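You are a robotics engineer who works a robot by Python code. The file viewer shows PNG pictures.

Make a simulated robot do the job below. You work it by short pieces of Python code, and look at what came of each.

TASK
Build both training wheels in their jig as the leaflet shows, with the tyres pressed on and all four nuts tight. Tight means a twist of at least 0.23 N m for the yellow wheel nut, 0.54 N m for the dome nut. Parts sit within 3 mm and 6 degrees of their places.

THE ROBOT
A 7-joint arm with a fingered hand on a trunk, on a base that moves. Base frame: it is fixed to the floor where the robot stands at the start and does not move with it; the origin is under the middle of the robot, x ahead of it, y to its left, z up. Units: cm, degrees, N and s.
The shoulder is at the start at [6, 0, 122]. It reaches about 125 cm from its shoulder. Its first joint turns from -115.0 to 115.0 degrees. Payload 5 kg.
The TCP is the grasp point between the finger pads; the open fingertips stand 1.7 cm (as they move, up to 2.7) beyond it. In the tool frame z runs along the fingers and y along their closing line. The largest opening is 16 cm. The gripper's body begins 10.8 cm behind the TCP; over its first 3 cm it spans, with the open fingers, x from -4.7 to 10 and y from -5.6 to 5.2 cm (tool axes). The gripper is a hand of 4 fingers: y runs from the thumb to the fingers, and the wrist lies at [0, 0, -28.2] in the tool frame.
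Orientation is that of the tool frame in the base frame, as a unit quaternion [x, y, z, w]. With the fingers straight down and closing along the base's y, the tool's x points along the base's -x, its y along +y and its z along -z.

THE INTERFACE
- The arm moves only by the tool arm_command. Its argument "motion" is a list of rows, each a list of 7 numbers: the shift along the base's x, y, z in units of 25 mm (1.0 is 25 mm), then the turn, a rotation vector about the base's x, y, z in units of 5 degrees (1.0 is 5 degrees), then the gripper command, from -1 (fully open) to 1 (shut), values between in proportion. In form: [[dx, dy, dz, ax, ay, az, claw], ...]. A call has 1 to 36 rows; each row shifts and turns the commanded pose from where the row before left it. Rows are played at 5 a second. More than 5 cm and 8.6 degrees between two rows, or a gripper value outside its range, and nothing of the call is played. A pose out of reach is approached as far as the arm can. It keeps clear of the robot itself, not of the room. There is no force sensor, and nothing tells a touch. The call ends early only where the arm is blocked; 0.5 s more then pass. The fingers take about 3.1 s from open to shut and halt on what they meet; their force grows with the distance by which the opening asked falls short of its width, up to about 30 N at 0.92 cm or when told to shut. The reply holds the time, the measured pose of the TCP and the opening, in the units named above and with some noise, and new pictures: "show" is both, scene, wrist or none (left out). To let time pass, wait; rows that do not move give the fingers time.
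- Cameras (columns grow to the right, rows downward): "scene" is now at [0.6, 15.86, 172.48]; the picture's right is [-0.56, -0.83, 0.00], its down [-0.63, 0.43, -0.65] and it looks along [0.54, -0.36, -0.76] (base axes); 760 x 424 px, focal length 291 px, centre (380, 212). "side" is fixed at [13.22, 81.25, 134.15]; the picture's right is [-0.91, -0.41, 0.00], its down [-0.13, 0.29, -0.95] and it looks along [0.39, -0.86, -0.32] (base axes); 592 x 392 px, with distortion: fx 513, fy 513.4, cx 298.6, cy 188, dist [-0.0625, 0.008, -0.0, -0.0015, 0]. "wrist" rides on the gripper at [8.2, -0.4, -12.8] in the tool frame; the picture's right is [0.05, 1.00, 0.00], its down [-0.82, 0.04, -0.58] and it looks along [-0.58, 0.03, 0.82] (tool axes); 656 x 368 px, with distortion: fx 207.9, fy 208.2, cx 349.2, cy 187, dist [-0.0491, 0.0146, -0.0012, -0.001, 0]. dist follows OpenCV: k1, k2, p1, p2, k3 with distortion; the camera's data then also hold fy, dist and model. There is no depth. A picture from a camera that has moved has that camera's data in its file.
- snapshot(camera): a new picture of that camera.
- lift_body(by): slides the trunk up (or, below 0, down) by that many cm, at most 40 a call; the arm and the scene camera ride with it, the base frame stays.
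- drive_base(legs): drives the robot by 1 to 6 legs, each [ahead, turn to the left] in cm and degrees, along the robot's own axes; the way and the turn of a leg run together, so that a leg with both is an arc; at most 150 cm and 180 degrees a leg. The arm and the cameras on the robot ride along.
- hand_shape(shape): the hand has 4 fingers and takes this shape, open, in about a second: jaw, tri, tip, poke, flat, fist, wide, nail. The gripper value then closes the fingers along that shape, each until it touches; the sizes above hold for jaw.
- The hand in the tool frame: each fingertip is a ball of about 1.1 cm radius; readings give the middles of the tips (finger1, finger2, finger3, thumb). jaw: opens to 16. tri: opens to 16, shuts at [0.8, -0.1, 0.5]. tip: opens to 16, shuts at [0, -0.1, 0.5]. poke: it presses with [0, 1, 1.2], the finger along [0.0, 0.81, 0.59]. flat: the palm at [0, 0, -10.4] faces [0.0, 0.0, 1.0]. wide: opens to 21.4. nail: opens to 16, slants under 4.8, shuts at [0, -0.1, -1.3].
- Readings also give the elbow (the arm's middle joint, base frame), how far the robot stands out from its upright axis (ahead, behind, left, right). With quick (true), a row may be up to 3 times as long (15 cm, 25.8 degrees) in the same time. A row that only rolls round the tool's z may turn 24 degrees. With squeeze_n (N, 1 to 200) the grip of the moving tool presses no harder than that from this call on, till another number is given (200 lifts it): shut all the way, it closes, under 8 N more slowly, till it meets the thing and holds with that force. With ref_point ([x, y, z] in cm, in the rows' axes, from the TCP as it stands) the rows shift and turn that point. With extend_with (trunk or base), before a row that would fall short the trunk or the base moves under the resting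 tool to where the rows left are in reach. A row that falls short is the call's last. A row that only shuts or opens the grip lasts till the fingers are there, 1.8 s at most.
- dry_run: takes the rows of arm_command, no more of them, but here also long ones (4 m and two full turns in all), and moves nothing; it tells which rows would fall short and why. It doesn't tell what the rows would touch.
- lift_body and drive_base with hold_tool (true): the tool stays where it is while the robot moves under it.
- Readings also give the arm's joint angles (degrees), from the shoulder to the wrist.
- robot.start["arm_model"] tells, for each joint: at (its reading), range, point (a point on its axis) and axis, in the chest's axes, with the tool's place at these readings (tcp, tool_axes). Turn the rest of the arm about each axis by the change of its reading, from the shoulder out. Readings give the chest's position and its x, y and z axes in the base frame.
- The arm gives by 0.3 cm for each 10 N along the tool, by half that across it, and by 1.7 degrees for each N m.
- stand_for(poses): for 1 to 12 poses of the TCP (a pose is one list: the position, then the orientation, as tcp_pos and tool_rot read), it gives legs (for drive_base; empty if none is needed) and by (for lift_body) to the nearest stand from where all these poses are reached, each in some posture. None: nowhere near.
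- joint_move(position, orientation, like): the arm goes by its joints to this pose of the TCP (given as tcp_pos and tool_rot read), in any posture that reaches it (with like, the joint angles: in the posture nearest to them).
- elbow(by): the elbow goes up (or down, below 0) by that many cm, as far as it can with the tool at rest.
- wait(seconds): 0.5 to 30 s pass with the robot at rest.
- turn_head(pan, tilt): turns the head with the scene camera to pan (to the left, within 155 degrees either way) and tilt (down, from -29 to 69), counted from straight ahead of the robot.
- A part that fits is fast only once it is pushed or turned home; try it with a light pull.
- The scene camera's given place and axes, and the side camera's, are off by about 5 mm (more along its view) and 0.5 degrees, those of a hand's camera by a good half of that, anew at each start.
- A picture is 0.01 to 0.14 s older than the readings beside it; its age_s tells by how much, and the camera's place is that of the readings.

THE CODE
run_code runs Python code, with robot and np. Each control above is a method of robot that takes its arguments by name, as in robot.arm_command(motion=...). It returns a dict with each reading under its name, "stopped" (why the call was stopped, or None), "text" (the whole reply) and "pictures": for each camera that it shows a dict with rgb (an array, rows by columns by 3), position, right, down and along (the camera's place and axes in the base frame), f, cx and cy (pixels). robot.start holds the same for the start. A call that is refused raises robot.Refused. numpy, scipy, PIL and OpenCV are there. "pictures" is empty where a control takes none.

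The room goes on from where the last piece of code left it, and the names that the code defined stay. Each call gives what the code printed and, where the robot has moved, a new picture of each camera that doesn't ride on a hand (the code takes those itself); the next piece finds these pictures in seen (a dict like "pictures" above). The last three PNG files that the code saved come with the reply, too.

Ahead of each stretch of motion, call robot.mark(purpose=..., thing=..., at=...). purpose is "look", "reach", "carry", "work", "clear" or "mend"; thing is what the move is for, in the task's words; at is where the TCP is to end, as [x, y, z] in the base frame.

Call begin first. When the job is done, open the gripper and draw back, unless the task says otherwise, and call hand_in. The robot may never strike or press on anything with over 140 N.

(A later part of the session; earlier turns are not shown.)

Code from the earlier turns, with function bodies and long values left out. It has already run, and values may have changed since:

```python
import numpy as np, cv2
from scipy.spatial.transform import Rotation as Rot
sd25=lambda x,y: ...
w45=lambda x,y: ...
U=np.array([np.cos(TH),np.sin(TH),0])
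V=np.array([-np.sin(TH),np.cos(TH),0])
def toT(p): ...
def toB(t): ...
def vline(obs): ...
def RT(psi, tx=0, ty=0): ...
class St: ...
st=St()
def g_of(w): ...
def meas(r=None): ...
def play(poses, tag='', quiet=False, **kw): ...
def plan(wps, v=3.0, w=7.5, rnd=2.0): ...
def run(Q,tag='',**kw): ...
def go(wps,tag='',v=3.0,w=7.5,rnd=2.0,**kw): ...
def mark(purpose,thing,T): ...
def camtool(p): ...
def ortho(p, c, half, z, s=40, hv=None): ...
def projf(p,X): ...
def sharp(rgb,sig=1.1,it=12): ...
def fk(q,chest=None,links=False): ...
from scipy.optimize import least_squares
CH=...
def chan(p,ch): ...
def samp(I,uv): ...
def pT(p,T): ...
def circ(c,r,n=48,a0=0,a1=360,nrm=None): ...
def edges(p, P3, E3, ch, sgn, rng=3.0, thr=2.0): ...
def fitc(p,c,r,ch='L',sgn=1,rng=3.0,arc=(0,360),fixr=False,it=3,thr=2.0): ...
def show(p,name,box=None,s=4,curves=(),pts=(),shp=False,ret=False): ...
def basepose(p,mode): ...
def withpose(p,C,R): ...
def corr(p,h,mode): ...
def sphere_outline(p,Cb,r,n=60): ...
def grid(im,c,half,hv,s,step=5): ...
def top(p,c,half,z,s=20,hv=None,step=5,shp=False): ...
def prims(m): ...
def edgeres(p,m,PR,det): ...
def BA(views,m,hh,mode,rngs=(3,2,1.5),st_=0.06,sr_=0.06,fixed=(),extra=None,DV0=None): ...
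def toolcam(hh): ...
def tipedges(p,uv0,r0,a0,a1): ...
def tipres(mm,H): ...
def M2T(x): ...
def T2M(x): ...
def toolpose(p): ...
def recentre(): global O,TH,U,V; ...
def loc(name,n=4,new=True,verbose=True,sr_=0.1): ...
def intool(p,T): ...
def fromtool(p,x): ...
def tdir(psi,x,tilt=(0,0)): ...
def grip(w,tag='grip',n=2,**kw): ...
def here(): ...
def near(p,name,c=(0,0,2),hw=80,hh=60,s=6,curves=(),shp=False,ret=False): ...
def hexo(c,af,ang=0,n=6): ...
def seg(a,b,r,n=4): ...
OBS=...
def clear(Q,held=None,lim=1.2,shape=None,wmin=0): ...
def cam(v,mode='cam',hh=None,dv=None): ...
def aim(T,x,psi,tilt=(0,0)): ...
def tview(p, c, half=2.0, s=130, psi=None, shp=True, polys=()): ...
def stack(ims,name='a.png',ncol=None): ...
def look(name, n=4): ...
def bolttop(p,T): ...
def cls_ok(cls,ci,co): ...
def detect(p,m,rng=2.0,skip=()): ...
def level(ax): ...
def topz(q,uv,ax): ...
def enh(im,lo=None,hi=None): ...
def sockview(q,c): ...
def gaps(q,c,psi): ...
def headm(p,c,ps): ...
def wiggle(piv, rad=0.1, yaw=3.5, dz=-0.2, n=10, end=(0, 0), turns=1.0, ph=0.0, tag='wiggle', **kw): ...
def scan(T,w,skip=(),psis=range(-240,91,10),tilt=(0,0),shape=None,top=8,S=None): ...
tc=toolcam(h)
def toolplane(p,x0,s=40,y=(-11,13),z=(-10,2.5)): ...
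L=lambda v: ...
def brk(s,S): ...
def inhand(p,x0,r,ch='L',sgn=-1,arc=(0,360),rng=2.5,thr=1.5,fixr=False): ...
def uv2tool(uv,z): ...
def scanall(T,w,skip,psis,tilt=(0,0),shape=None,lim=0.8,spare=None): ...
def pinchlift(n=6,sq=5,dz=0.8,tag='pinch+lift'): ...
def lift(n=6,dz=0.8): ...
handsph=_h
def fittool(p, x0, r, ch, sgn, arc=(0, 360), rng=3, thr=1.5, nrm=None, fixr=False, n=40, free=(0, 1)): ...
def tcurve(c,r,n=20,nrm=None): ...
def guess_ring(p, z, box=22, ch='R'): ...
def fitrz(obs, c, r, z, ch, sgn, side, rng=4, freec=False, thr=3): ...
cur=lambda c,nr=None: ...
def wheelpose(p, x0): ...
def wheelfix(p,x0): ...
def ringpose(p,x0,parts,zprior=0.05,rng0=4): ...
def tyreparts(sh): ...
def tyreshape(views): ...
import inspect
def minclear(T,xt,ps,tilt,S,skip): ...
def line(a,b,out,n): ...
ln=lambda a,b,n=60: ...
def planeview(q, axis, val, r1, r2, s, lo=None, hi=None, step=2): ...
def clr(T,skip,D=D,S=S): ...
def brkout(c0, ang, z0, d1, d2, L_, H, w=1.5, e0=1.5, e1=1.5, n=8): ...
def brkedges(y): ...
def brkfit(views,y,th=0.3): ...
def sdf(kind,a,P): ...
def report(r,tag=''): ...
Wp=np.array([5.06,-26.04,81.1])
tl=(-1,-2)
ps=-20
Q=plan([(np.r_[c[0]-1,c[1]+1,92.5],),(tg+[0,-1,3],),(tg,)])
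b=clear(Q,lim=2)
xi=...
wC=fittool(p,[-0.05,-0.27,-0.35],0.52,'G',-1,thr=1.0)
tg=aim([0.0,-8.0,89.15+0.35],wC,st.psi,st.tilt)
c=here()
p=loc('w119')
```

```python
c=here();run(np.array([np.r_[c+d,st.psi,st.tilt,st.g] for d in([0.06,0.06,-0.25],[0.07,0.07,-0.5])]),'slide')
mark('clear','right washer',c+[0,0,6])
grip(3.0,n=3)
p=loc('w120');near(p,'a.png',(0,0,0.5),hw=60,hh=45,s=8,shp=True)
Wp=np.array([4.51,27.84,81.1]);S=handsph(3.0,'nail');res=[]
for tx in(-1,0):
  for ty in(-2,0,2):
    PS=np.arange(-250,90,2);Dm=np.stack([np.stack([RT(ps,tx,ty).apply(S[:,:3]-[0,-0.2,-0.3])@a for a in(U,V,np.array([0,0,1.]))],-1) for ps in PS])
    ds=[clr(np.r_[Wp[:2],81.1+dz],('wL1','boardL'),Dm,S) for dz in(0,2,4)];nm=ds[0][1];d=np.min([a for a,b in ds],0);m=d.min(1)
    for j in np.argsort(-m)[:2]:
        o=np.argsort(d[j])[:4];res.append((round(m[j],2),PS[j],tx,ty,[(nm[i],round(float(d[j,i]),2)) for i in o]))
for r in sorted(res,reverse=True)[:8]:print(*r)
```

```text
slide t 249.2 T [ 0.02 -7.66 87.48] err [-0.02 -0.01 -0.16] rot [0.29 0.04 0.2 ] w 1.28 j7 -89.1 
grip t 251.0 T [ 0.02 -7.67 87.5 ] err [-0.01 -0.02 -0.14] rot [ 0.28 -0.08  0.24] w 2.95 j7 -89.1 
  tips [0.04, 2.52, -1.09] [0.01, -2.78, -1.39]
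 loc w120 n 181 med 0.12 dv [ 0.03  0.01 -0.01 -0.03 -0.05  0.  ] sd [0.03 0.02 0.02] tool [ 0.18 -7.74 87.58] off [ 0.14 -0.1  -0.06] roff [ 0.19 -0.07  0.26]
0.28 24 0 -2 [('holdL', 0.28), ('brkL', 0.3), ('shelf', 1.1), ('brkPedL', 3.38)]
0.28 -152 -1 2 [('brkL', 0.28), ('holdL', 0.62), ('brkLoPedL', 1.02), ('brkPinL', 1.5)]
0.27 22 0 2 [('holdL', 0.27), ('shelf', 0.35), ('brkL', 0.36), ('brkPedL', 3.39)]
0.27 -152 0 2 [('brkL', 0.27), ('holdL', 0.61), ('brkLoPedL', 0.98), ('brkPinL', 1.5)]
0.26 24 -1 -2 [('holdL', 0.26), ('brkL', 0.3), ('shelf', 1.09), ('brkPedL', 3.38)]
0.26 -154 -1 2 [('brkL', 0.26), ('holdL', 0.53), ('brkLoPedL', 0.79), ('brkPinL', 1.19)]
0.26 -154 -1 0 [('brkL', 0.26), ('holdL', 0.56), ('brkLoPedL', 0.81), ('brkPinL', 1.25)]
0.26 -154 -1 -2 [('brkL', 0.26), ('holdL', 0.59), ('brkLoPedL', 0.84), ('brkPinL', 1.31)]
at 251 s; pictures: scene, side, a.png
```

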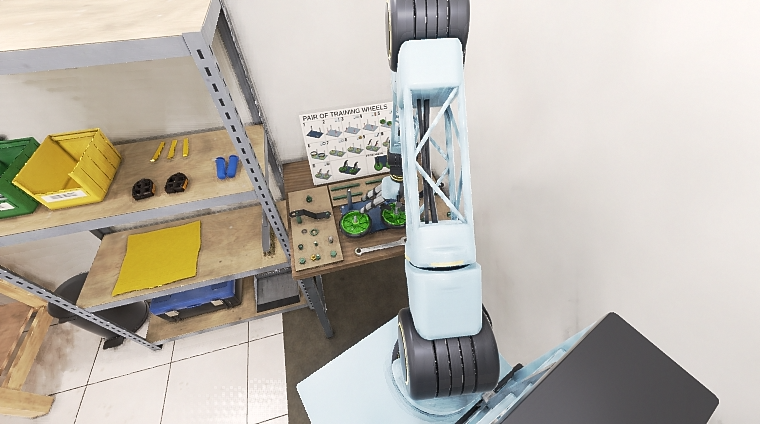

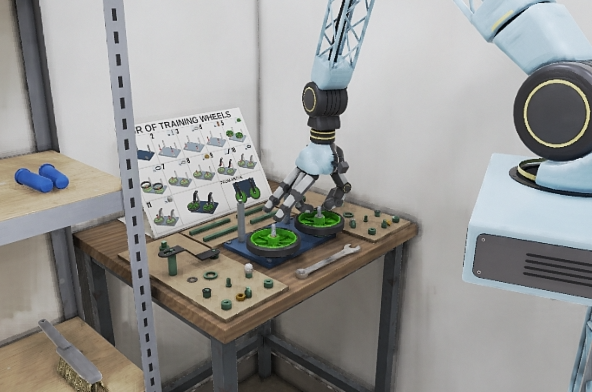

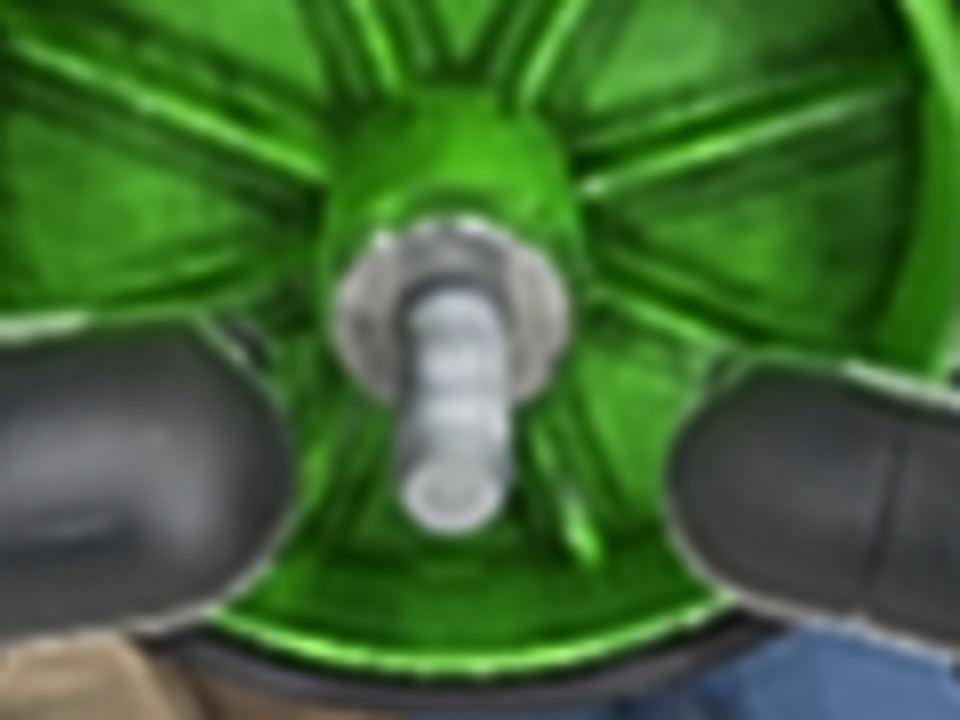

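```python
ps=23;tl=(0,-1.5);st.off=np.array([0.1,0.0,-0.05]);tg=aim(Wp,[0,-0.18,-0.3],ps,tl);c=here()
Q=plan([(c+[0,0,4.2],),(np.array([0.5,6,92.3]),10,None,tl),(tg+[-0.8,0,9.5],ps+2),(tg+[-0.1,0,4],ps),(tg+[0,0,1.3],)]);b=clear(Q,lim=1.5);print(len(Q))
if min([v[0] for k,v in b.items() if k!='boltR']+[9])>0.25:
    mark('reach','left washer',tg)
    run(Q,'reach');p=loc('w121');print(st.last['fingertips'])
    stack([enh(tview(p,Wp+[0,0,0.1],2.5,120,polys=[circ(Wp+[0,0,0.1],1.07,16)[0],circ(Wp+[0,0,0.1],0.52,8)[0]]))],'b.png')
    show(p,'a.png',s=2.4)
```

```text
clear: {'boltR': (0.71, '0%', [0.0, -3.0, -1.0]), 'shelf': (1.0, '98%', [-3.0, 7.0, -7.0]), 'brkL': (0.53, '98%', [0.0, -5.0, -2.0]), 'holdL': (1.16, '98%', [0.0, -3.0, -1.0]), 'boardL': (1.32, '98%', [0.0, 2.0, -1.0])}
18
reach t 255.0 T [ 4.36 28.2  82.04] err [ 0.01  0.19 -0.11] rot [-0.06 -0.01  0.1 ] w 2.96 j7 -88.7 
 loc w121 n 87 med 0.09 dv [-0.06  0.   -0.06  0.02  0.01  0.06] sd [0.02 0.02 0.01] tool [ 4.37 28.2  82.06] off [ 0.02  0.19 -0.09] roff [-0.04  0.02  0.21]
[[3.07, 12.41, -1.55], [0.04, 2.52, -1.09], [-3.0, 12.46, -1.51], [0.01, -2.78, -1.39]]
at 255 s; pictures: scene, side, b.png, a.png
```

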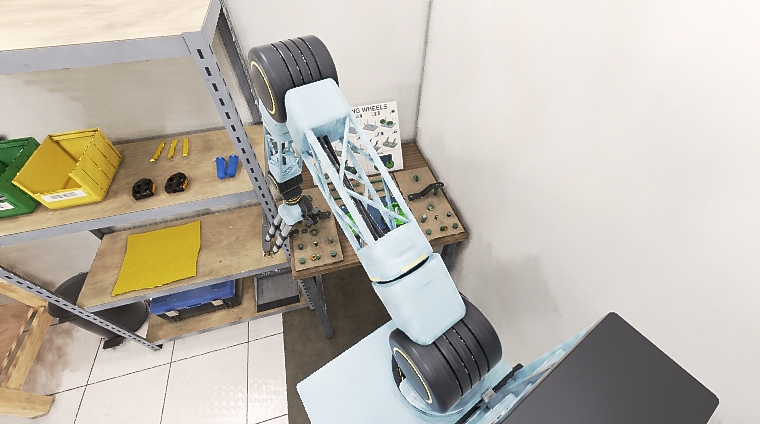

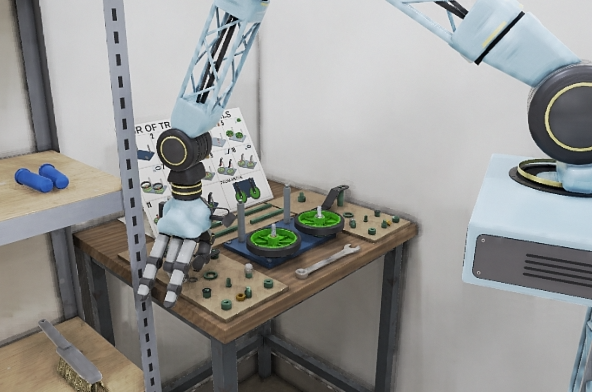

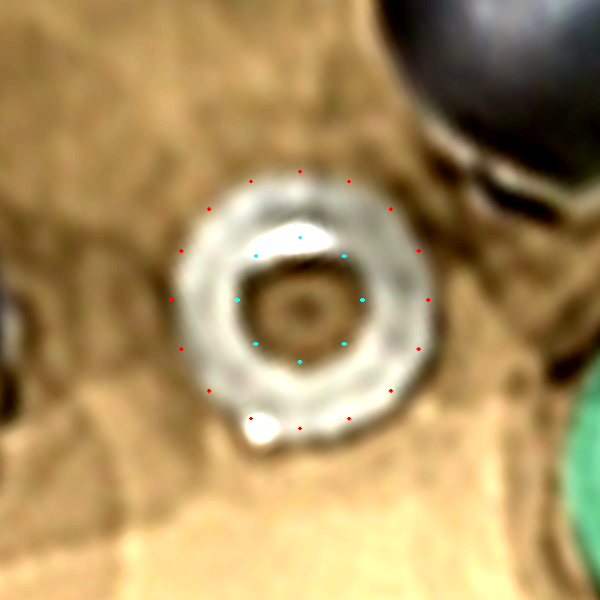

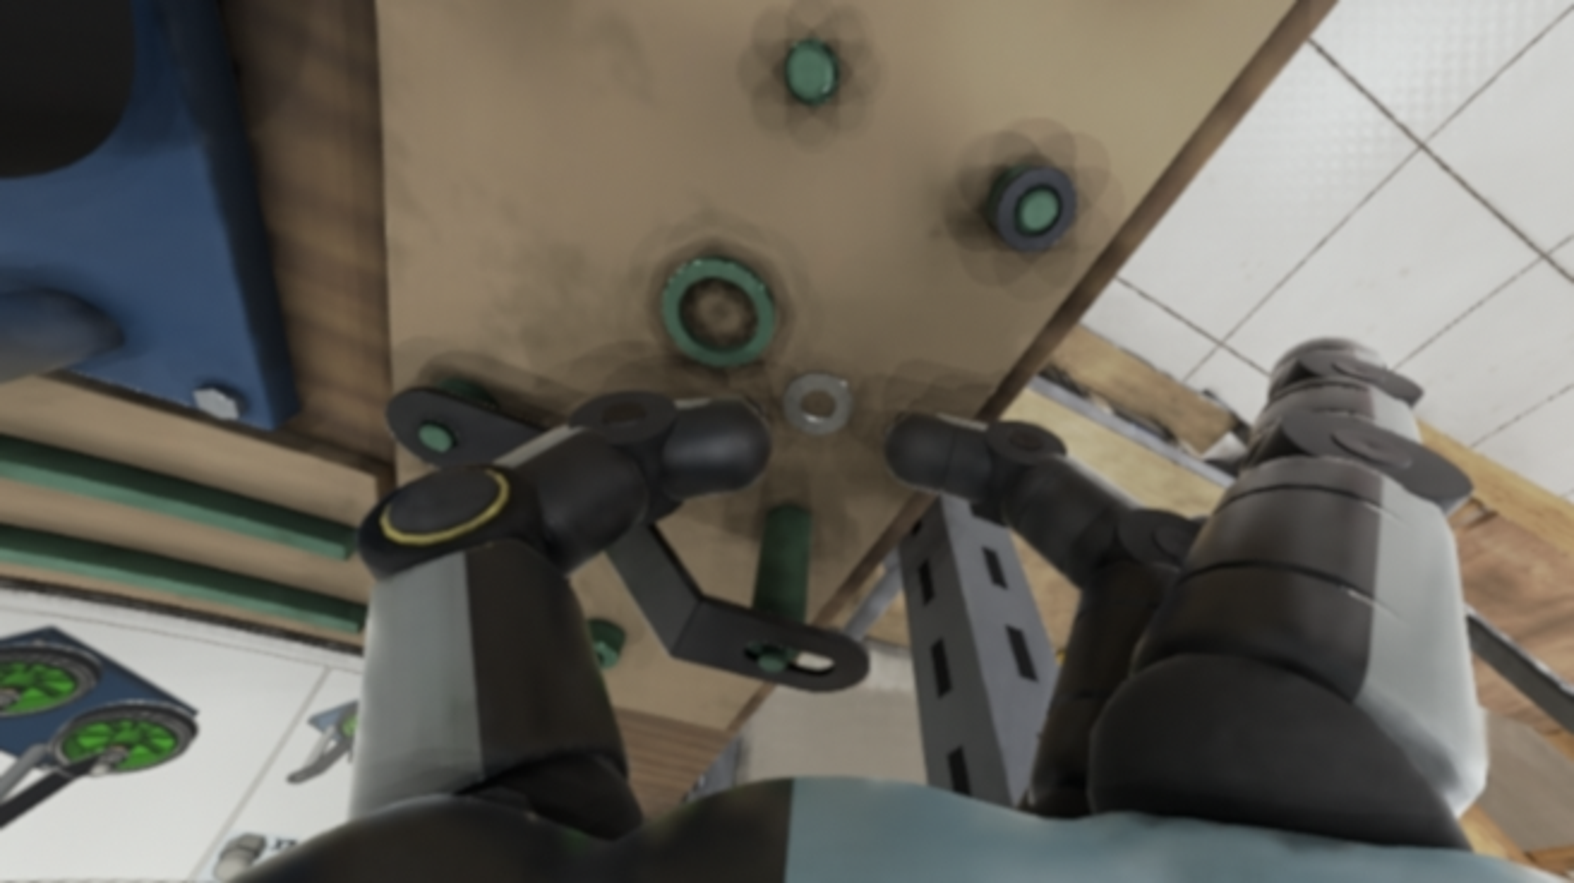

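```python
Wp=np.array([4.48,27.81,81.1]);tg=aim(Wp,[0,-0.2,-0.3],st.psi,st.tilt);tg[2]=80.68;print(tg,here())
go([(tg+[0,0,0.4],),(tg,)],'touch',v=0.6)
p=loc('w122');print(intool(p,Wp))
if st.off[2]>0.0 and toT(p['P'])[2]<80.9:
    r=grip(0,n=4,squeeze_n=5)
    if r['width']>1.8: r=grip(0,n=2)
    mark('carry','left washer',[0,8,89.6])
    lift();p=loc('w123')
near(p,'a.png',(0,0,-0.3),hw=60,hh=40,s=8,shp=True,curves=[tcurve([0,-0.25,-0.35],0.52,12)])
```

```text
[ 4.39 27.81 80.68] [ 4.35 28.01 82.15]
touch t 256.0 T [ 4.48 27.92 80.75] err [0.09 0.11 0.07] rot [-0.06 -0.01  0.1 ] w 3.04 j7 -88.8 
 loc w122 n 84 med 0.13 dv [-0.01  0.02  0.03  0.    0.08  0.05] sd [0.02 0.02 0.01] tool [ 4.47 27.86 80.74] off [0.08 0.06 0.06] roff [ 0.05 -0.03  0.18]
[ 0.   -0.05 -0.36]
grip t 257.3 T [ 4.48 27.74 80.74] err [ 0.09 -0.07  0.06] rot [-0.13 -0.16  0.1 ] w 1.48 j7 -88.8 
  tips [-0.03, 1.58, -1.2] [0.01, -2.24, -1.51]
lift t 259.0 T [ 4.52 27.83 85.28] err [ 0.13  0.02 -0.2 ] rot [-0.06 -0.01  0.1 ] w 1.38 j7 -88.6 
 loc w123 n 117 med 0.12 dv [-0.04 -0.13 -0.09  0.04  0.01  0.07] sd [0.02 0.02 0.02] tool [ 4.55 27.73 85.42] off [ 0.16 -0.08 -0.06] roff [ 0.01 -0.04  0.17]
at 259 s; pictures: scene, side, a.png
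```

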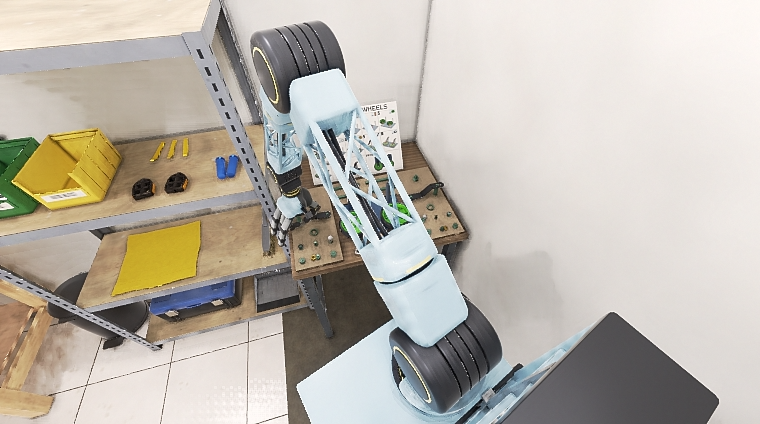

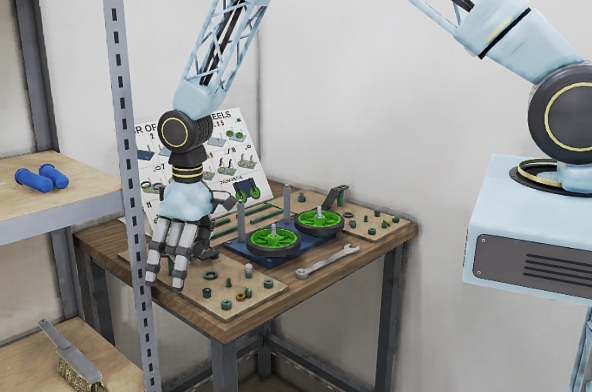

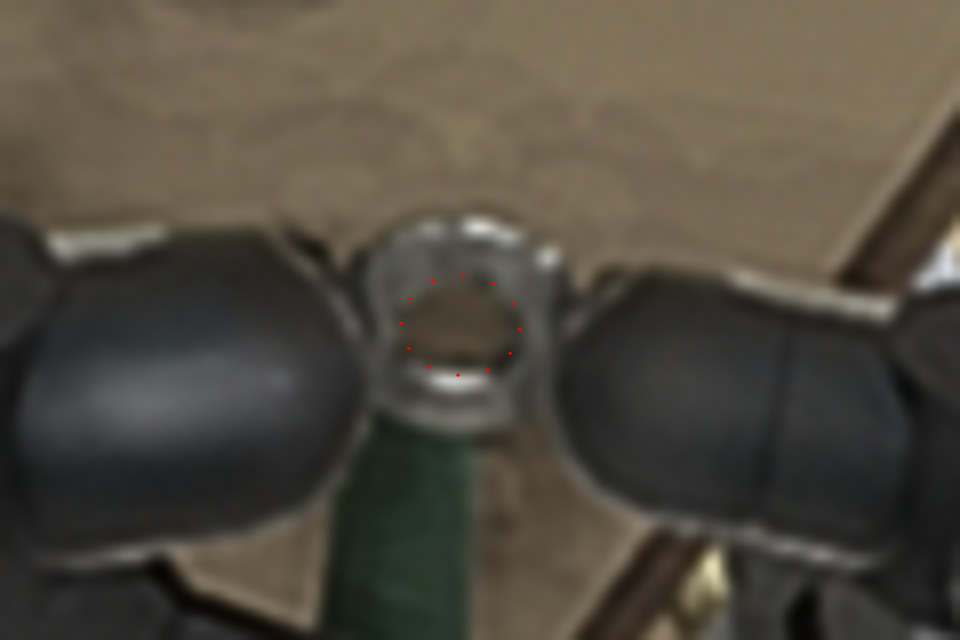

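```python
OBS.pop('wL1');wC=np.array([0.0,-0.25,-0.35]);ps=50;tl=(0,-1.5);st.off=np.array([0.08,-0.03,0.05])
tg=aim([0.0,8.0,89.15+0.85],wC,ps,tl);c=here()
Q=plan([(np.r_[c[0]-1,c[1]-1.5,91.5],26),(tg+[0,1,2],ps),(tg,)]);b=clear(Q,lim=2)
if min([v[0] for k,v in b.items() if k!='boltL']+[9])>0.5:
    run(Q,'carry');p=loc('w124')
    wC=fittool(p,wC,0.52,'GR',-1,thr=1.0);print('washer',fromtool(p,wC))
    near(p,'a.png',(0,0,-0.3),hw=50,hh=40,s=10,shp=True,curves=[tcurve(wC,0.52,12),circ([0,8,89.15],0.38,12)[0],circ([0,8,86.2],1.35,24)[0]])
```

```text
clear: {'shelf': (1.04, '0%', [-3.0, 7.0, -7.0]), 'brkL': (1.83, '0%', [0.0, -4.0, -2.0]), 'boltL': (0.73, '97%', [0.0, -1.0, -1.0])}
carry t 261.5 T [-0.3   8.35 89.47] err [-0.04  0.15 -0.13] rot [ 0.16  0.06 -0.16] w 1.38 j7 -123.5 
 loc w124 n 133 med 0.12 dv [-0.12 -0.07 -0.1  -0.01  0.04  0.03] sd [0.03 0.03 0.02] tool [-0.31  8.23 89.51] off [-0.05  0.04 -0.09] roff [ 0.25  0.06 -0.04]
  no fit
Traceback (most recent call last):
  File "code160", line 6, in <module>
    wC=fittool(p,wC,0.52,'GR',-1,thr=1.0);print('washer',fromtool(p,wC))
                                                         ~~~~~~~~^^^^^^
  File "code18", line 21, in fromtool
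    def fromtool(p,x): return toT(p['P']+p['R'].apply(x))
                                         ~~~~~~~~~~~~^^^
IndexError: tuple index out of range
at 262 s; pictures: scene, side
```

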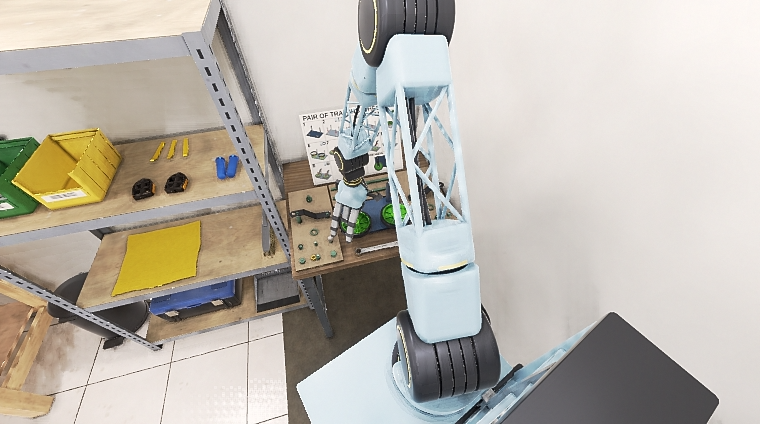

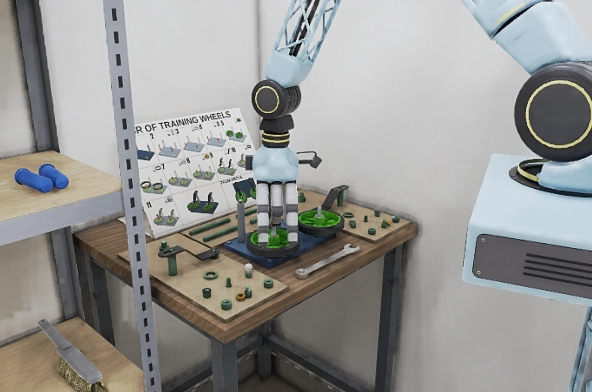

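```python
wC=np.array([0.0,-0.25,-0.35]);print('washer',fromtool(p,wC))
near(p,'a.png',(0,0,-0.3),hw=50,hh=40,s=10,shp=True,curves=[tcurve(wC,0.52,12),circ([0,8,89.15],0.38,12)[0],circ([0,8,86.2],1.35,24)[0]])
```

```text
washer [-0.13  8.07 89.85]
at 262 s; pictures: a.png
```

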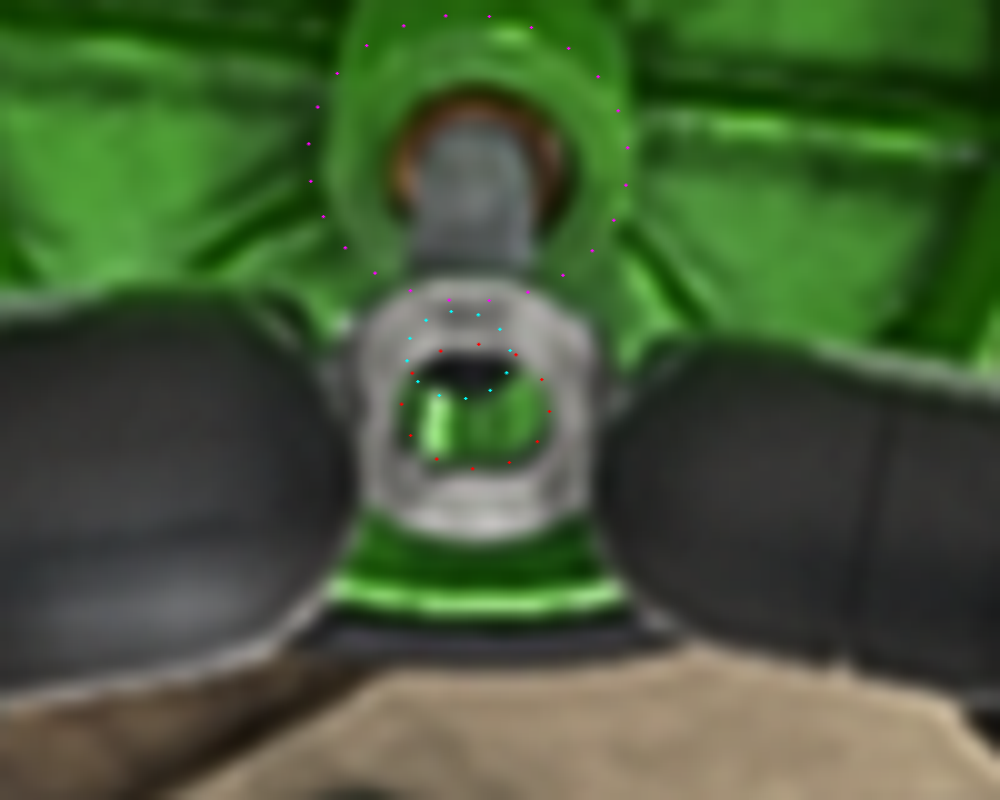

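```python
wC=np.array([-0.05,-0.25,-0.35]);tg=aim([-0.03,8.03,89.15+0.3],wC,st.psi,st.tilt);c=here();print(tg-c)
run(np.array([np.r_[tg+[0,0,d],st.psi,st.tilt,st.g] for d in(0.15,-0.1,-0.35,-0.65,-0.95)]),'lower')
p=loc('w125');print('washer',fromtool(p,wC))
near(p,'a.png',(0,0,-0.3),hw=50,hh=40,s=10,shp=True,curves=[tcurve(wC,0.52,12),circ([0,8,89.15],0.38,12)[0],circ([0,8,86.2],1.35,24)[0]])
```

```text
[ 0.06 -0.07 -0.41]
lower t 262.9 T [-0.19  8.07 88.05] err [ 0.01 -0.05 -0.19] rot [ 0.16  0.06 -0.16] w 1.38 j7 -123.1 
 loc w125 n 121 med 0.11 dv [ 0.12  0.09 -0.01  0.04  0.01  0.01] sd [0.03 0.03 0.02] tool [-0.21  8.05 88.11] off [-0.01 -0.08 -0.13] roff [ 0.19  0.08 -0.06]
washer [ 0.01  7.92 88.46]
at 263 s; pictures: scene, side, a.png
```

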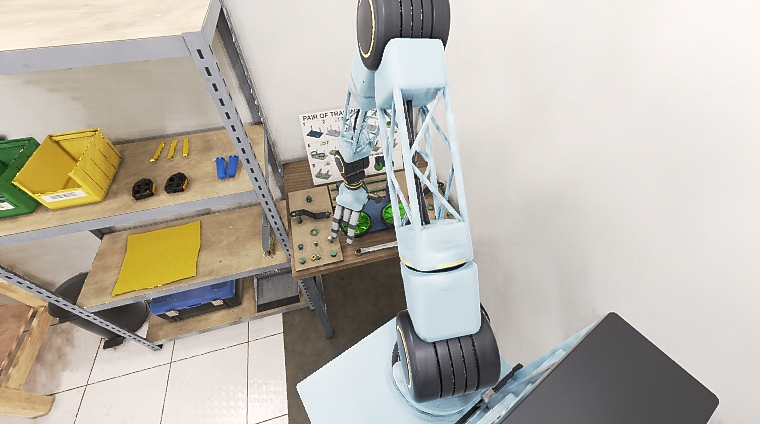

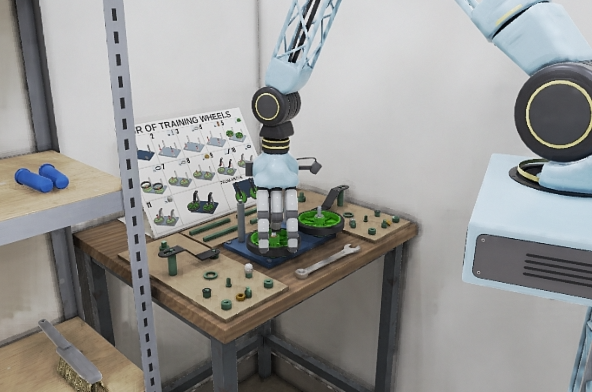

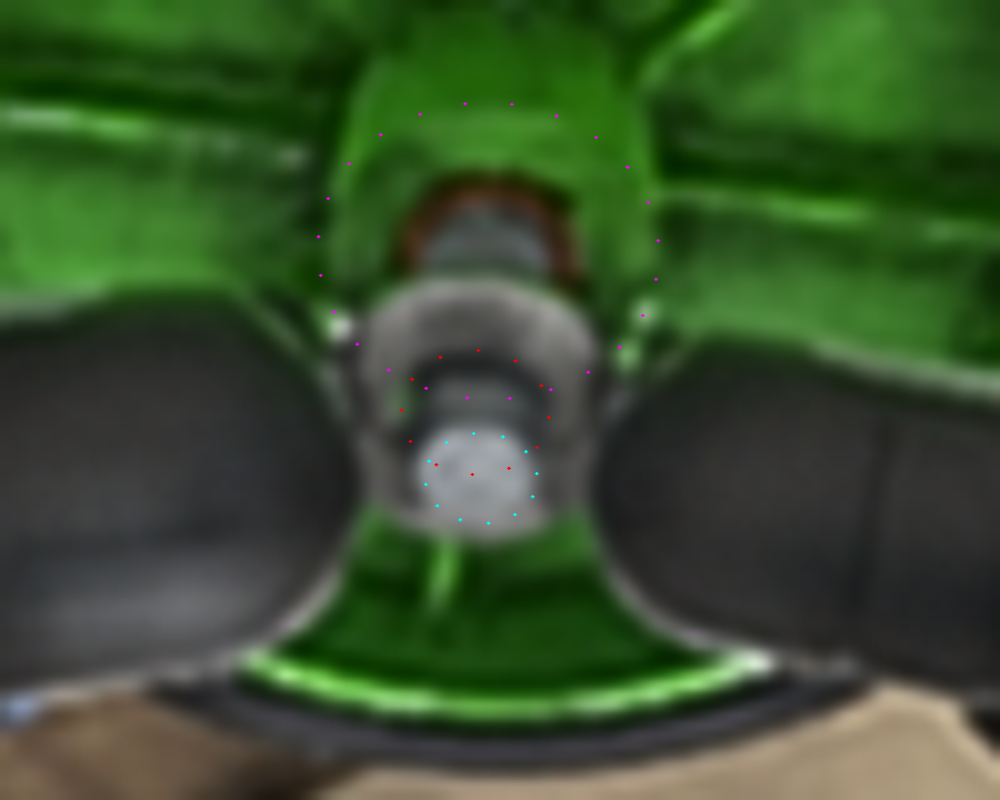

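```python
c=here();run(np.array([np.r_[c+d,st.psi,st.tilt,st.g] for d in([0,0.05,-0.4],[0,0.06,-0.8],[0,0.06,-1.1])]),'slide')
mark('clear','left washer',c+[0,0,5])
grip(3.0,n=3)
p=loc('w126');near(p,'a.png',(0,0,0.5),hw=60,hh=45,s=8,shp=True)
N=np.array([-8.5,25.85,81.82]);ims=[]
for n in('w14','w38','w67','w68','w70','w97','w15','w17'):
    q=L(n);uv=pT(q,N)[0];print(n,toT(q['position']).round(1),uv.round())
    if 15<uv[0]<640 and 15<uv[1]<355: ims.append(show(q,'',(uv[0]-24,uv[1]-24,uv[0]+24,uv[1]+24),s=10,shp=True,ret=True,curves=[hexo(N,1.7,6,3),circ([-9,24.2,83.2],0.42,10)[0]]))
stack(ims,'b.png',3)
```

```text
slide t 263.7 T [-0.14  8.15 86.97] err [ 0.06 -0.03 -0.17] rot [ 0.16  0.06 -0.16] w 1.38 j7 -122.7 
grip t 265.5 T [-0.14  8.15 86.99] err [ 0.06 -0.03 -0.15] rot [ 0.16  0.06 -0.16] w 3.03 j7 -122.7 
  tips [0.03, 2.55, -1.12] [-0.09, -2.79, -1.44]
 loc w126 n 143 med 0.11 dv [ 0.03 -0.02 -0.08  0.02  0.07 -0.  ] sd [0.02 0.03 0.02] tool [-0.15  8.21 87.02] off [ 0.05  0.03 -0.12] roff [ 0.18 -0.02 -0.08]
w14 [ -3.9  20.2 103. ] [435.  33.]
w38 [ -2.4  14.9 102.6] [491.  59.]
w67 [-3.1 32.  99.1] [281. 126.]
w68 [-3.3 32.1 96.7] [275. 138.]
w70 [ -3.4  32.  101.3] [289. 119.]
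w97 [-7.  10.7 99.8] [598. -92.]
w15 [-3.9 20.2 99. ] [456.  30.]
w17 [ -4.1  20.1 102.6] [436.  35.]
at 266 s; pictures: scene, side, a.png, b.png
```

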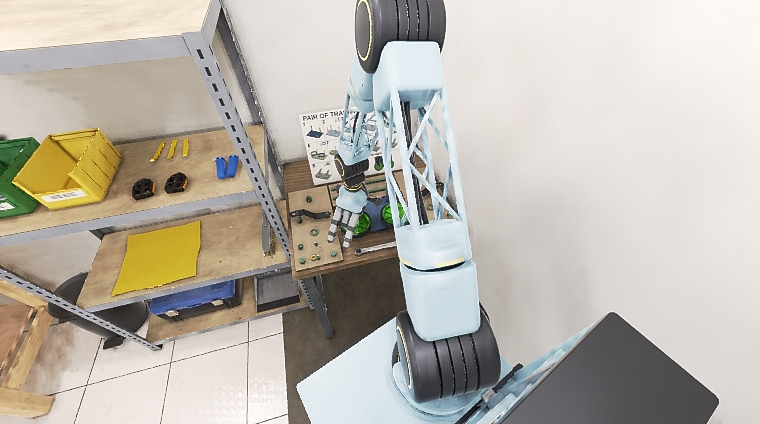

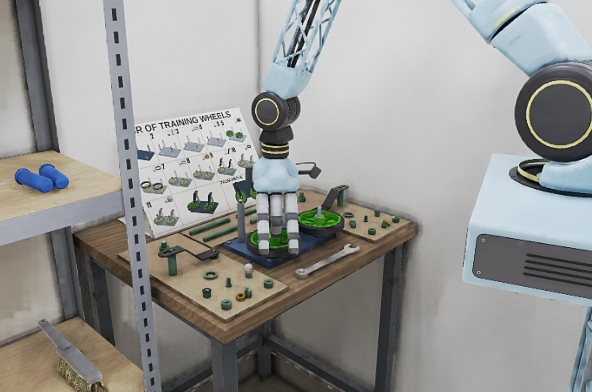

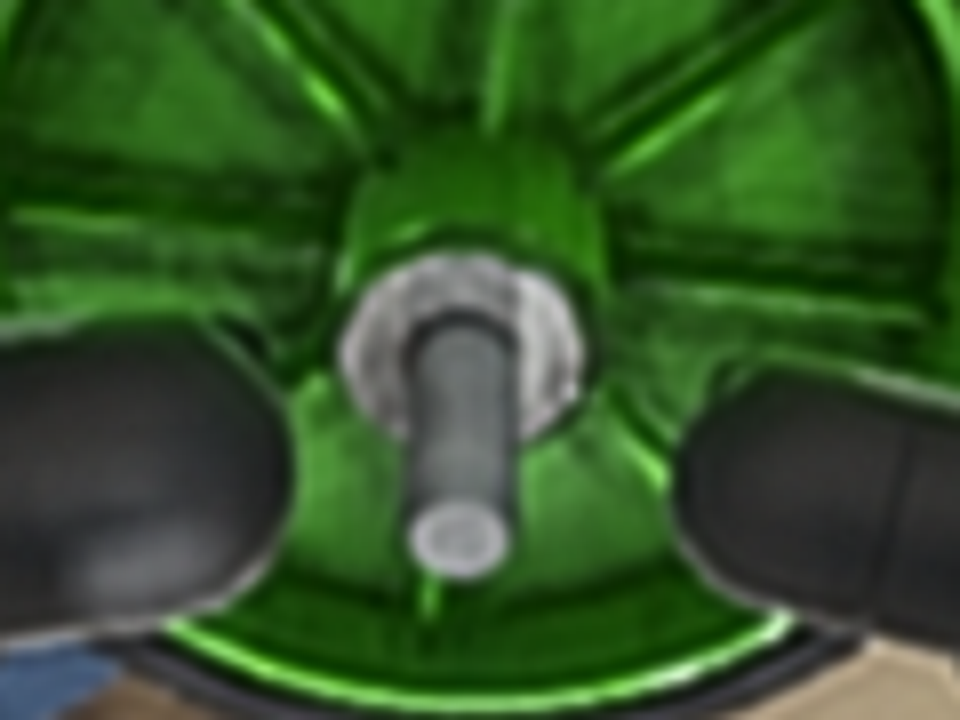

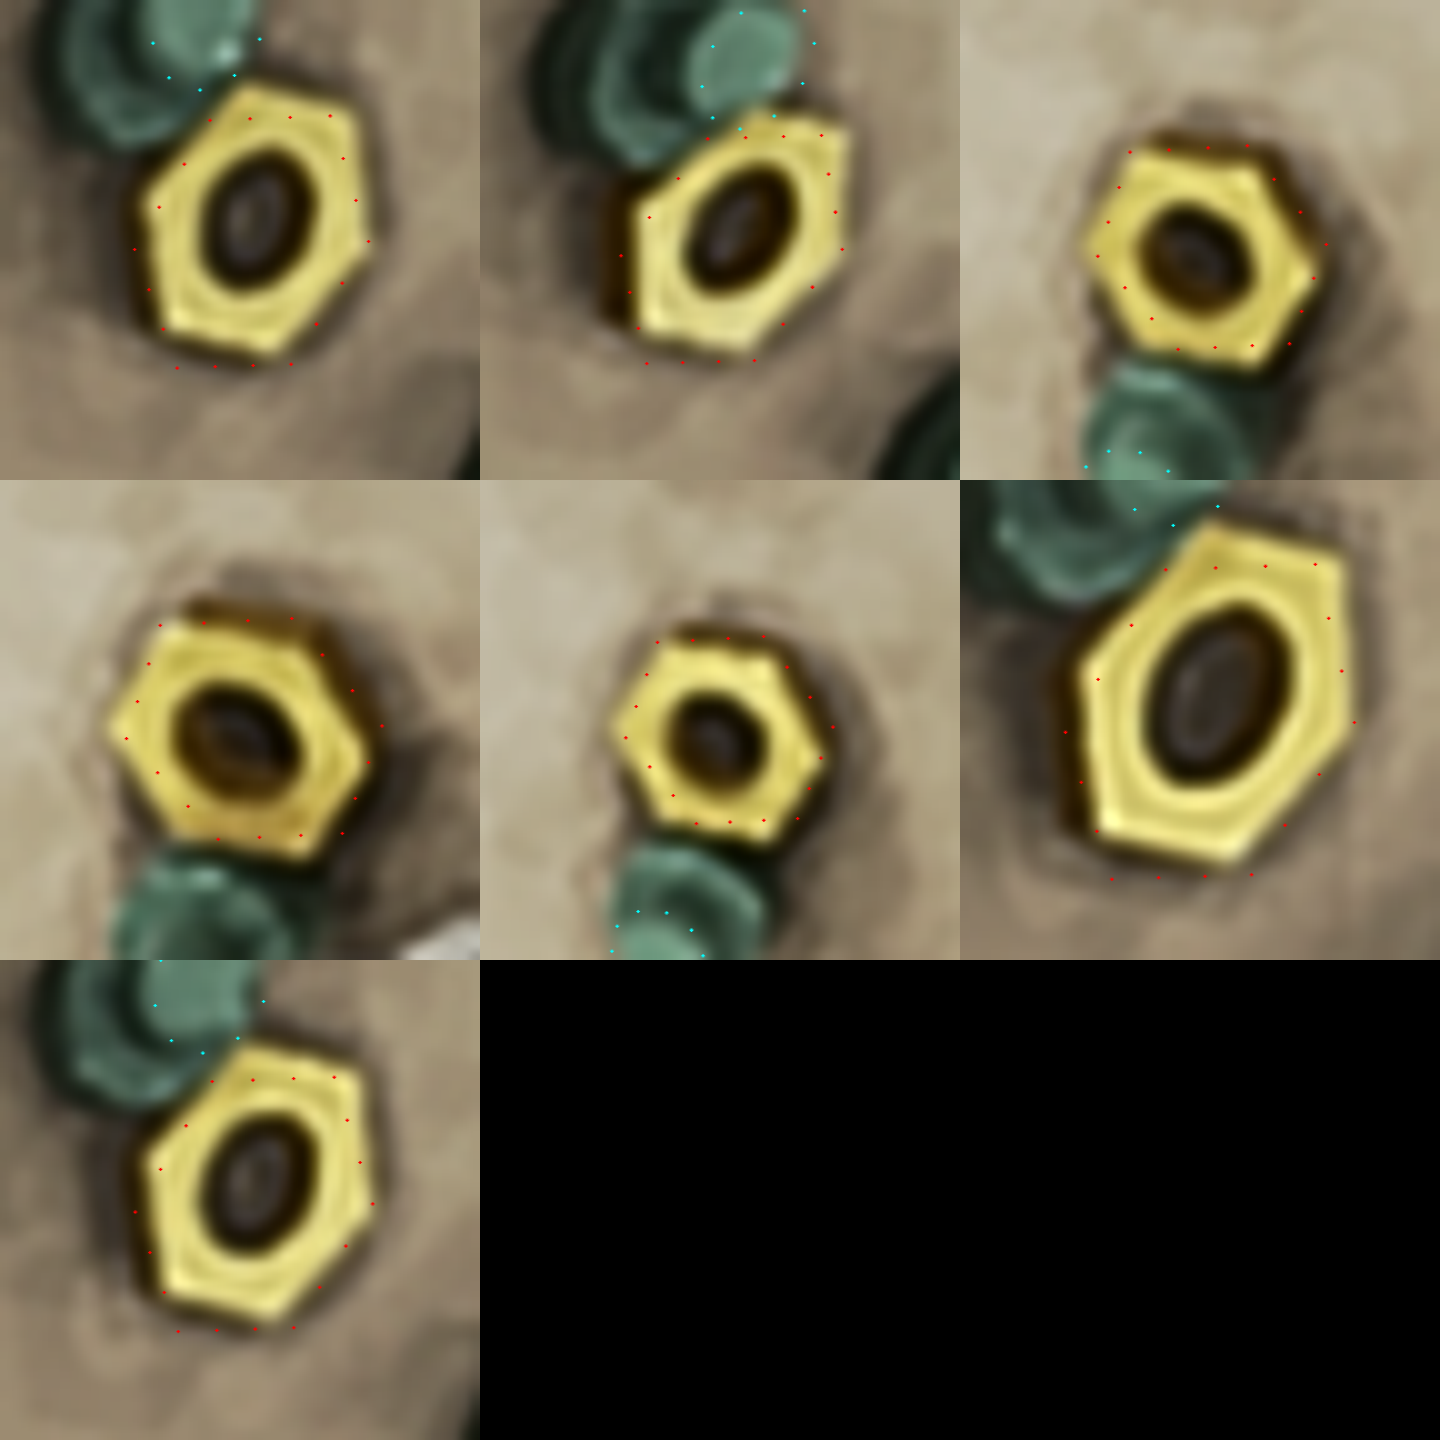

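```python
def hexpts(y,ts=(0.2,0.35,0.5,0.65,0.8),nrm=None):
    a=np.radians(y[3]+60*np.arange(7));C=y[4]/np.sqrt(3)*np.stack([np.cos(a),np.sin(a),0*a],-1)
    P=np.vstack([C[i]+(C[i+1]-C[i])*t for i in range(6) for t in ts]);N=np.vstack([(C[i]+C[i+1])/y[4] for i in range(6) for t in ts])
    if nrm is not None: R=Rot.align_vectors([nrm],[[0,0,1]])[0];P,N=R.apply(P),R.apply(N)
    return P+y[:3],N
def hexfit(views,y,ch='GB',sgn=-1,pz=1e-3,paf=0.5,rngs=(4,2.5,1.5),thr=2,tool=False,verbose=True):
    y0=np.array(y,float);y=y0.copy();pj=(lambda q,P:projf(tc,P)) if tool else pT
    for rng in rngs:
        Dd=[]
        for q in views:
            P,N=hexpts(y);a=pj(q,P);E=np.cross([0,0,1],N);t=pj(q,P+.02*E)-a;t/=np.linalg.norm(t,axis=1,keepdims=True);nn=np.stack([-t[:,1],t[:,0]],-1);nn*=np.sign(((pj(q,P+.02*N)-a)*nn).sum(1))[:,None]
            s=np.arange(-rng,rng+.01,.1);pr=samp(chan(q,ch),a[:,None]+s[None,:,None]*nn[:,None]);d=-sgn*np.gradient(pr,s,axis=1);k=d.argmax(1)
            Dd.append((q,a+s[k][:,None]*nn,nn,(k>0)&(k<len(s)-1)&(d.max(1)>thr)))
        f=lambda z:np.concatenate([((pj(q,hexpts(z)[0])-m)*nn).sum(1)[ok] for q,m,nn,ok in Dd]+[[(z[2]-y0[2])*pz,(z[4]-y0[4])*paf]])
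        so=least_squares(f,y,loss='cauchy',f_scale=.3);y=so.x
    if verbose: print('  hex',y.round(2),(abs(so.fun)<.5).sum(),len(so.fun))
    return y
yN=hexfit([L(n) for n in('w14','w38','w67','w68','w70','w15','w17')],[-8.52,25.8,81.85,-8,1.7])
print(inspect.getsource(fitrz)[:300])
q=L('w67');ims=[]
for n in('w67','w38','w14'):
    q=L(n);uv=pT(q,np.array([-9,24.8,82]))[0]
    ims.append(show(q,'',(uv[0]-28,uv[1]-28,uv[0]+28,uv[1]+28),s=9,shp=True,ret=True,curves=[hexo(yN[:3],yN[4],yN[3],3),circ([-9,24.15,83.05],0.42,10)[0],circ([-9,24.15,82.2],0.8,16)[0],circ([-9,24.15,81],0.8,16)[0]]))
stack(ims,'b.png',3)
```

```text
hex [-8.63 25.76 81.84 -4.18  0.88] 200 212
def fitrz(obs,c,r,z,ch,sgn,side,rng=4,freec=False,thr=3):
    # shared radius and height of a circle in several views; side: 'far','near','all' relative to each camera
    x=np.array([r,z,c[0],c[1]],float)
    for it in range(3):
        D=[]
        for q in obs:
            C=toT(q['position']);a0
at 266 s; pictures: b.png
```

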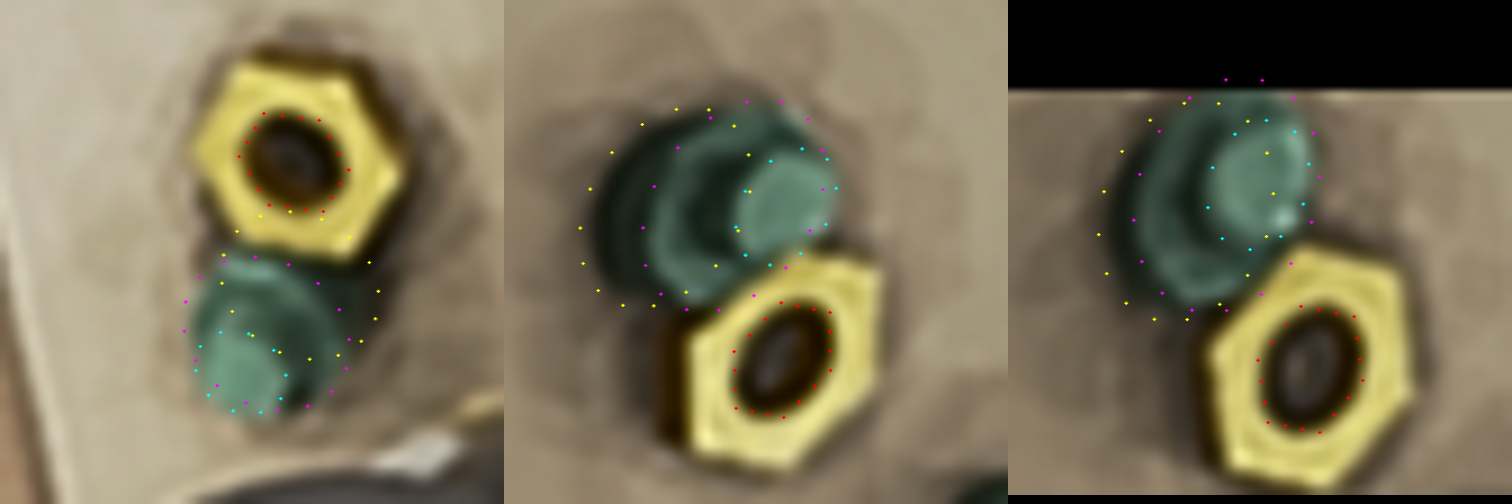

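```python
yN=hexfit([L(n) for n in('w14','w38','w67','w68','w70','w15','w17')],[-8.6,25.76,81.84,-8,1.7],sgn=1,rngs=(2.5,2,1.5))
def pegs(k,c): OBS[k]=('cyl',[c[0],c[1],0.72,82.2]);OBS[k+'p']=('cyl',[c[0],c[1],0.42,83.05])
pegs('pegYL',(-9,24.15));pegs('pegYR',(-9,-24.15))
OBS['ynutL']=('cyl',[yN[0],yN[1],0.98,81.85])
for k in range(6):
    ps=yN[3]+60*k-240+0
    ps=(ps+250)%360-250
    print('nail',end=' ');scanall(np.r_[yN[:2],81.1]-tdir(ps,[0,-0.2,-0.3]),2.7,('ynutL','boardL'),[ps],shape='nail',lim=1.0)
    print('jaw ',end=' ');scanall(np.r_[yN[:2],82.2]-tdir(ps,[0,-0.15,0.4]),2.7,('ynutL','boardL'),[ps],shape='jaw',lim=1.0)
```

```text
hex [-8.61 25.76 81.84 -6.3   1.74] 209 212
nail -246.2994046417266 [('pegYL', 0.3, [0, 2, -1]), ('pegBL', -0.1, [0, -5, -2]), ('pegYLp', 0.6, [0, 2, -1])]
jaw  -246.2994046417266 [('pegYL', 0.3, [0, 2, 1]), ('pegYLp', 0.6, [0, 2, 1])]
nail -186.2994046417266 [('pegIL', 0.2, [0, 5, -2]), ('pegOL', -1.4, [0, -4, -2]), ('pegYL', -0.8, [0, 2, -1]), ('spanner', 0.9, [3, 12, -1]), ('pegYLp', -0.5, [0, 2, -1])]
jaw  -186.2994046417266 [('pegOL', -0.9, [0, -3, 0]), ('pegYL', -0.9, [0, 2, 1]), ('pegYLp', -0.6, [0, 2, 1])]
nail -126.2994046417266 [('slvL', 0.5, [0, 5, -2]), ('pegOL', 0.6, [0, -3, -1]), ('pegYL', 0.7, [0, 2, -1]), ('pegDL', -0.4, [-3, 10, -4]), ('holdL', 1.0, [3, 12, -1]), ('whlL', 0.7, [-3, 12, -1])]
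jaw  -126.2994046417266 [('slvL', 0.4, [3, 4, -1]), ('pegOL', 0.6, [0, -3, 0]), ('pegYL', 0.6, [-3, 2, 1]), ('pegYLp', 0.9, [-3, 2, 1])]
nail -66.2994046417266 [('pegYL', -0.0, [0, -3, -1]), ('pegBL', 0.2, [0, 5, -2]), ('pegYLp', 0.3, [0, -3, -1])]
jaw  -66.2994046417266 [('slvL', -0.2, [-3, 4, -1]), ('pegOL', -0.6, [3, 2, 1]), ('pegYL', 0.0, [0, -3, 0]), ('pegBL', 1.0, [0, 4, -1]), ('pegYLp', 0.3, [0, -3, 0])]
nail -6.299404641726596 [('pegIL', -0.2, [0, -5, -2]), ('pegOL', -1.1, [0, 3, -2]), ('pegYL', -1.2, [0, -3, -1]), ('pegYLp', -0.9, [0, -3, -1])]
jaw  -6.299404641726596 [('pegOL', -0.9, [0, 3, 0]), ('pegYL', -1.1, [0, -3, 0]), ('pegBL', 0.4, [-3, 4, -1]), ('pegYLp', -0.8, [0, -3, 0])]
nail 53.700595358273404 [('slvL', 0.2, [0, -5, -2]), ('pegOL', 0.9, [0, 2, -1]), ('pegYL', 0.4, [0, -3, -1]), ('pegYLp', 0.7, [0, -3, -1])]
jaw  53.700595358273404 [('pegOL', -1.7, [-3, 2, 1]), ('pegYL', 0.4, [0, -3, 0]), ('pegYLp', 0.7, [0, -3, 0])]
at 266 s; pictures: none, as the robot has not moved
```

```python
ps=52;tl=(0,0);Np=np.r_[yN[:2],81.1];st.off=np.array([0.03,0.08,-0.08]);tg=aim(Np,[0,-0.2,-0.3],ps,tl);c=here()
Q=plan([(c+[0,0,4.5],),(tg+[0.5,-1,9.5],ps,2.7,tl),(tg+[0,0,2.2],)]);b=clear(Q,lim=1.5);print(len(Q))
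if min([v[0] for k,v in b.items() if k!='boltL']+[9])>0.25:
    mark('reach','left yellow nut',tg)
    run(Q,'reach');p=loc('w127');print(st.last['fingertips'])
    y=hexfit([p],yN,sgn=1,pz=100,rngs=(2.5,2,1.5))
    show(p,'a.png',s=2.4,curves=[hexo(y[:3],y[4],y[3],3)])
```

```text
clear: {'boltL': (0.76, '2%', [0.0, -3.0, -1.0]), 'whlL': (1.46, '0%', [0.0, 2.0, -1.0]), 'pegYLp': (1.1, '97%', [0.0, -3.0, -1.0]), 'pegOL': (1.43, '97%', [0.0, 2.0, -1.0])}
12
reach t 268.4 T [-8.67 26.   83.28] err [0.13 0.2  0.2 ] rot [0.09 0.07 0.02] w 2.92 j7 -105.7 
 loc w127 n 121 med 0.12 dv [ 0.01 -0.09 -0.14  0.01  0.08 -0.07] sd [0.01 0.02 0.02] tool [-8.73 25.85 83.18] off [0.07 0.05 0.1 ] roff [0.23 0.13 0.05]
[[2.98, 12.44, -1.48], [-0.04, 2.48, -1.18], [-3.0, 12.35, -1.47], [0.03, -2.69, -1.36]]
  hex [-8.6  25.77 81.84 -6.04  1.72] 26 32
at 268 s; pictures: scene, side, a.png
```

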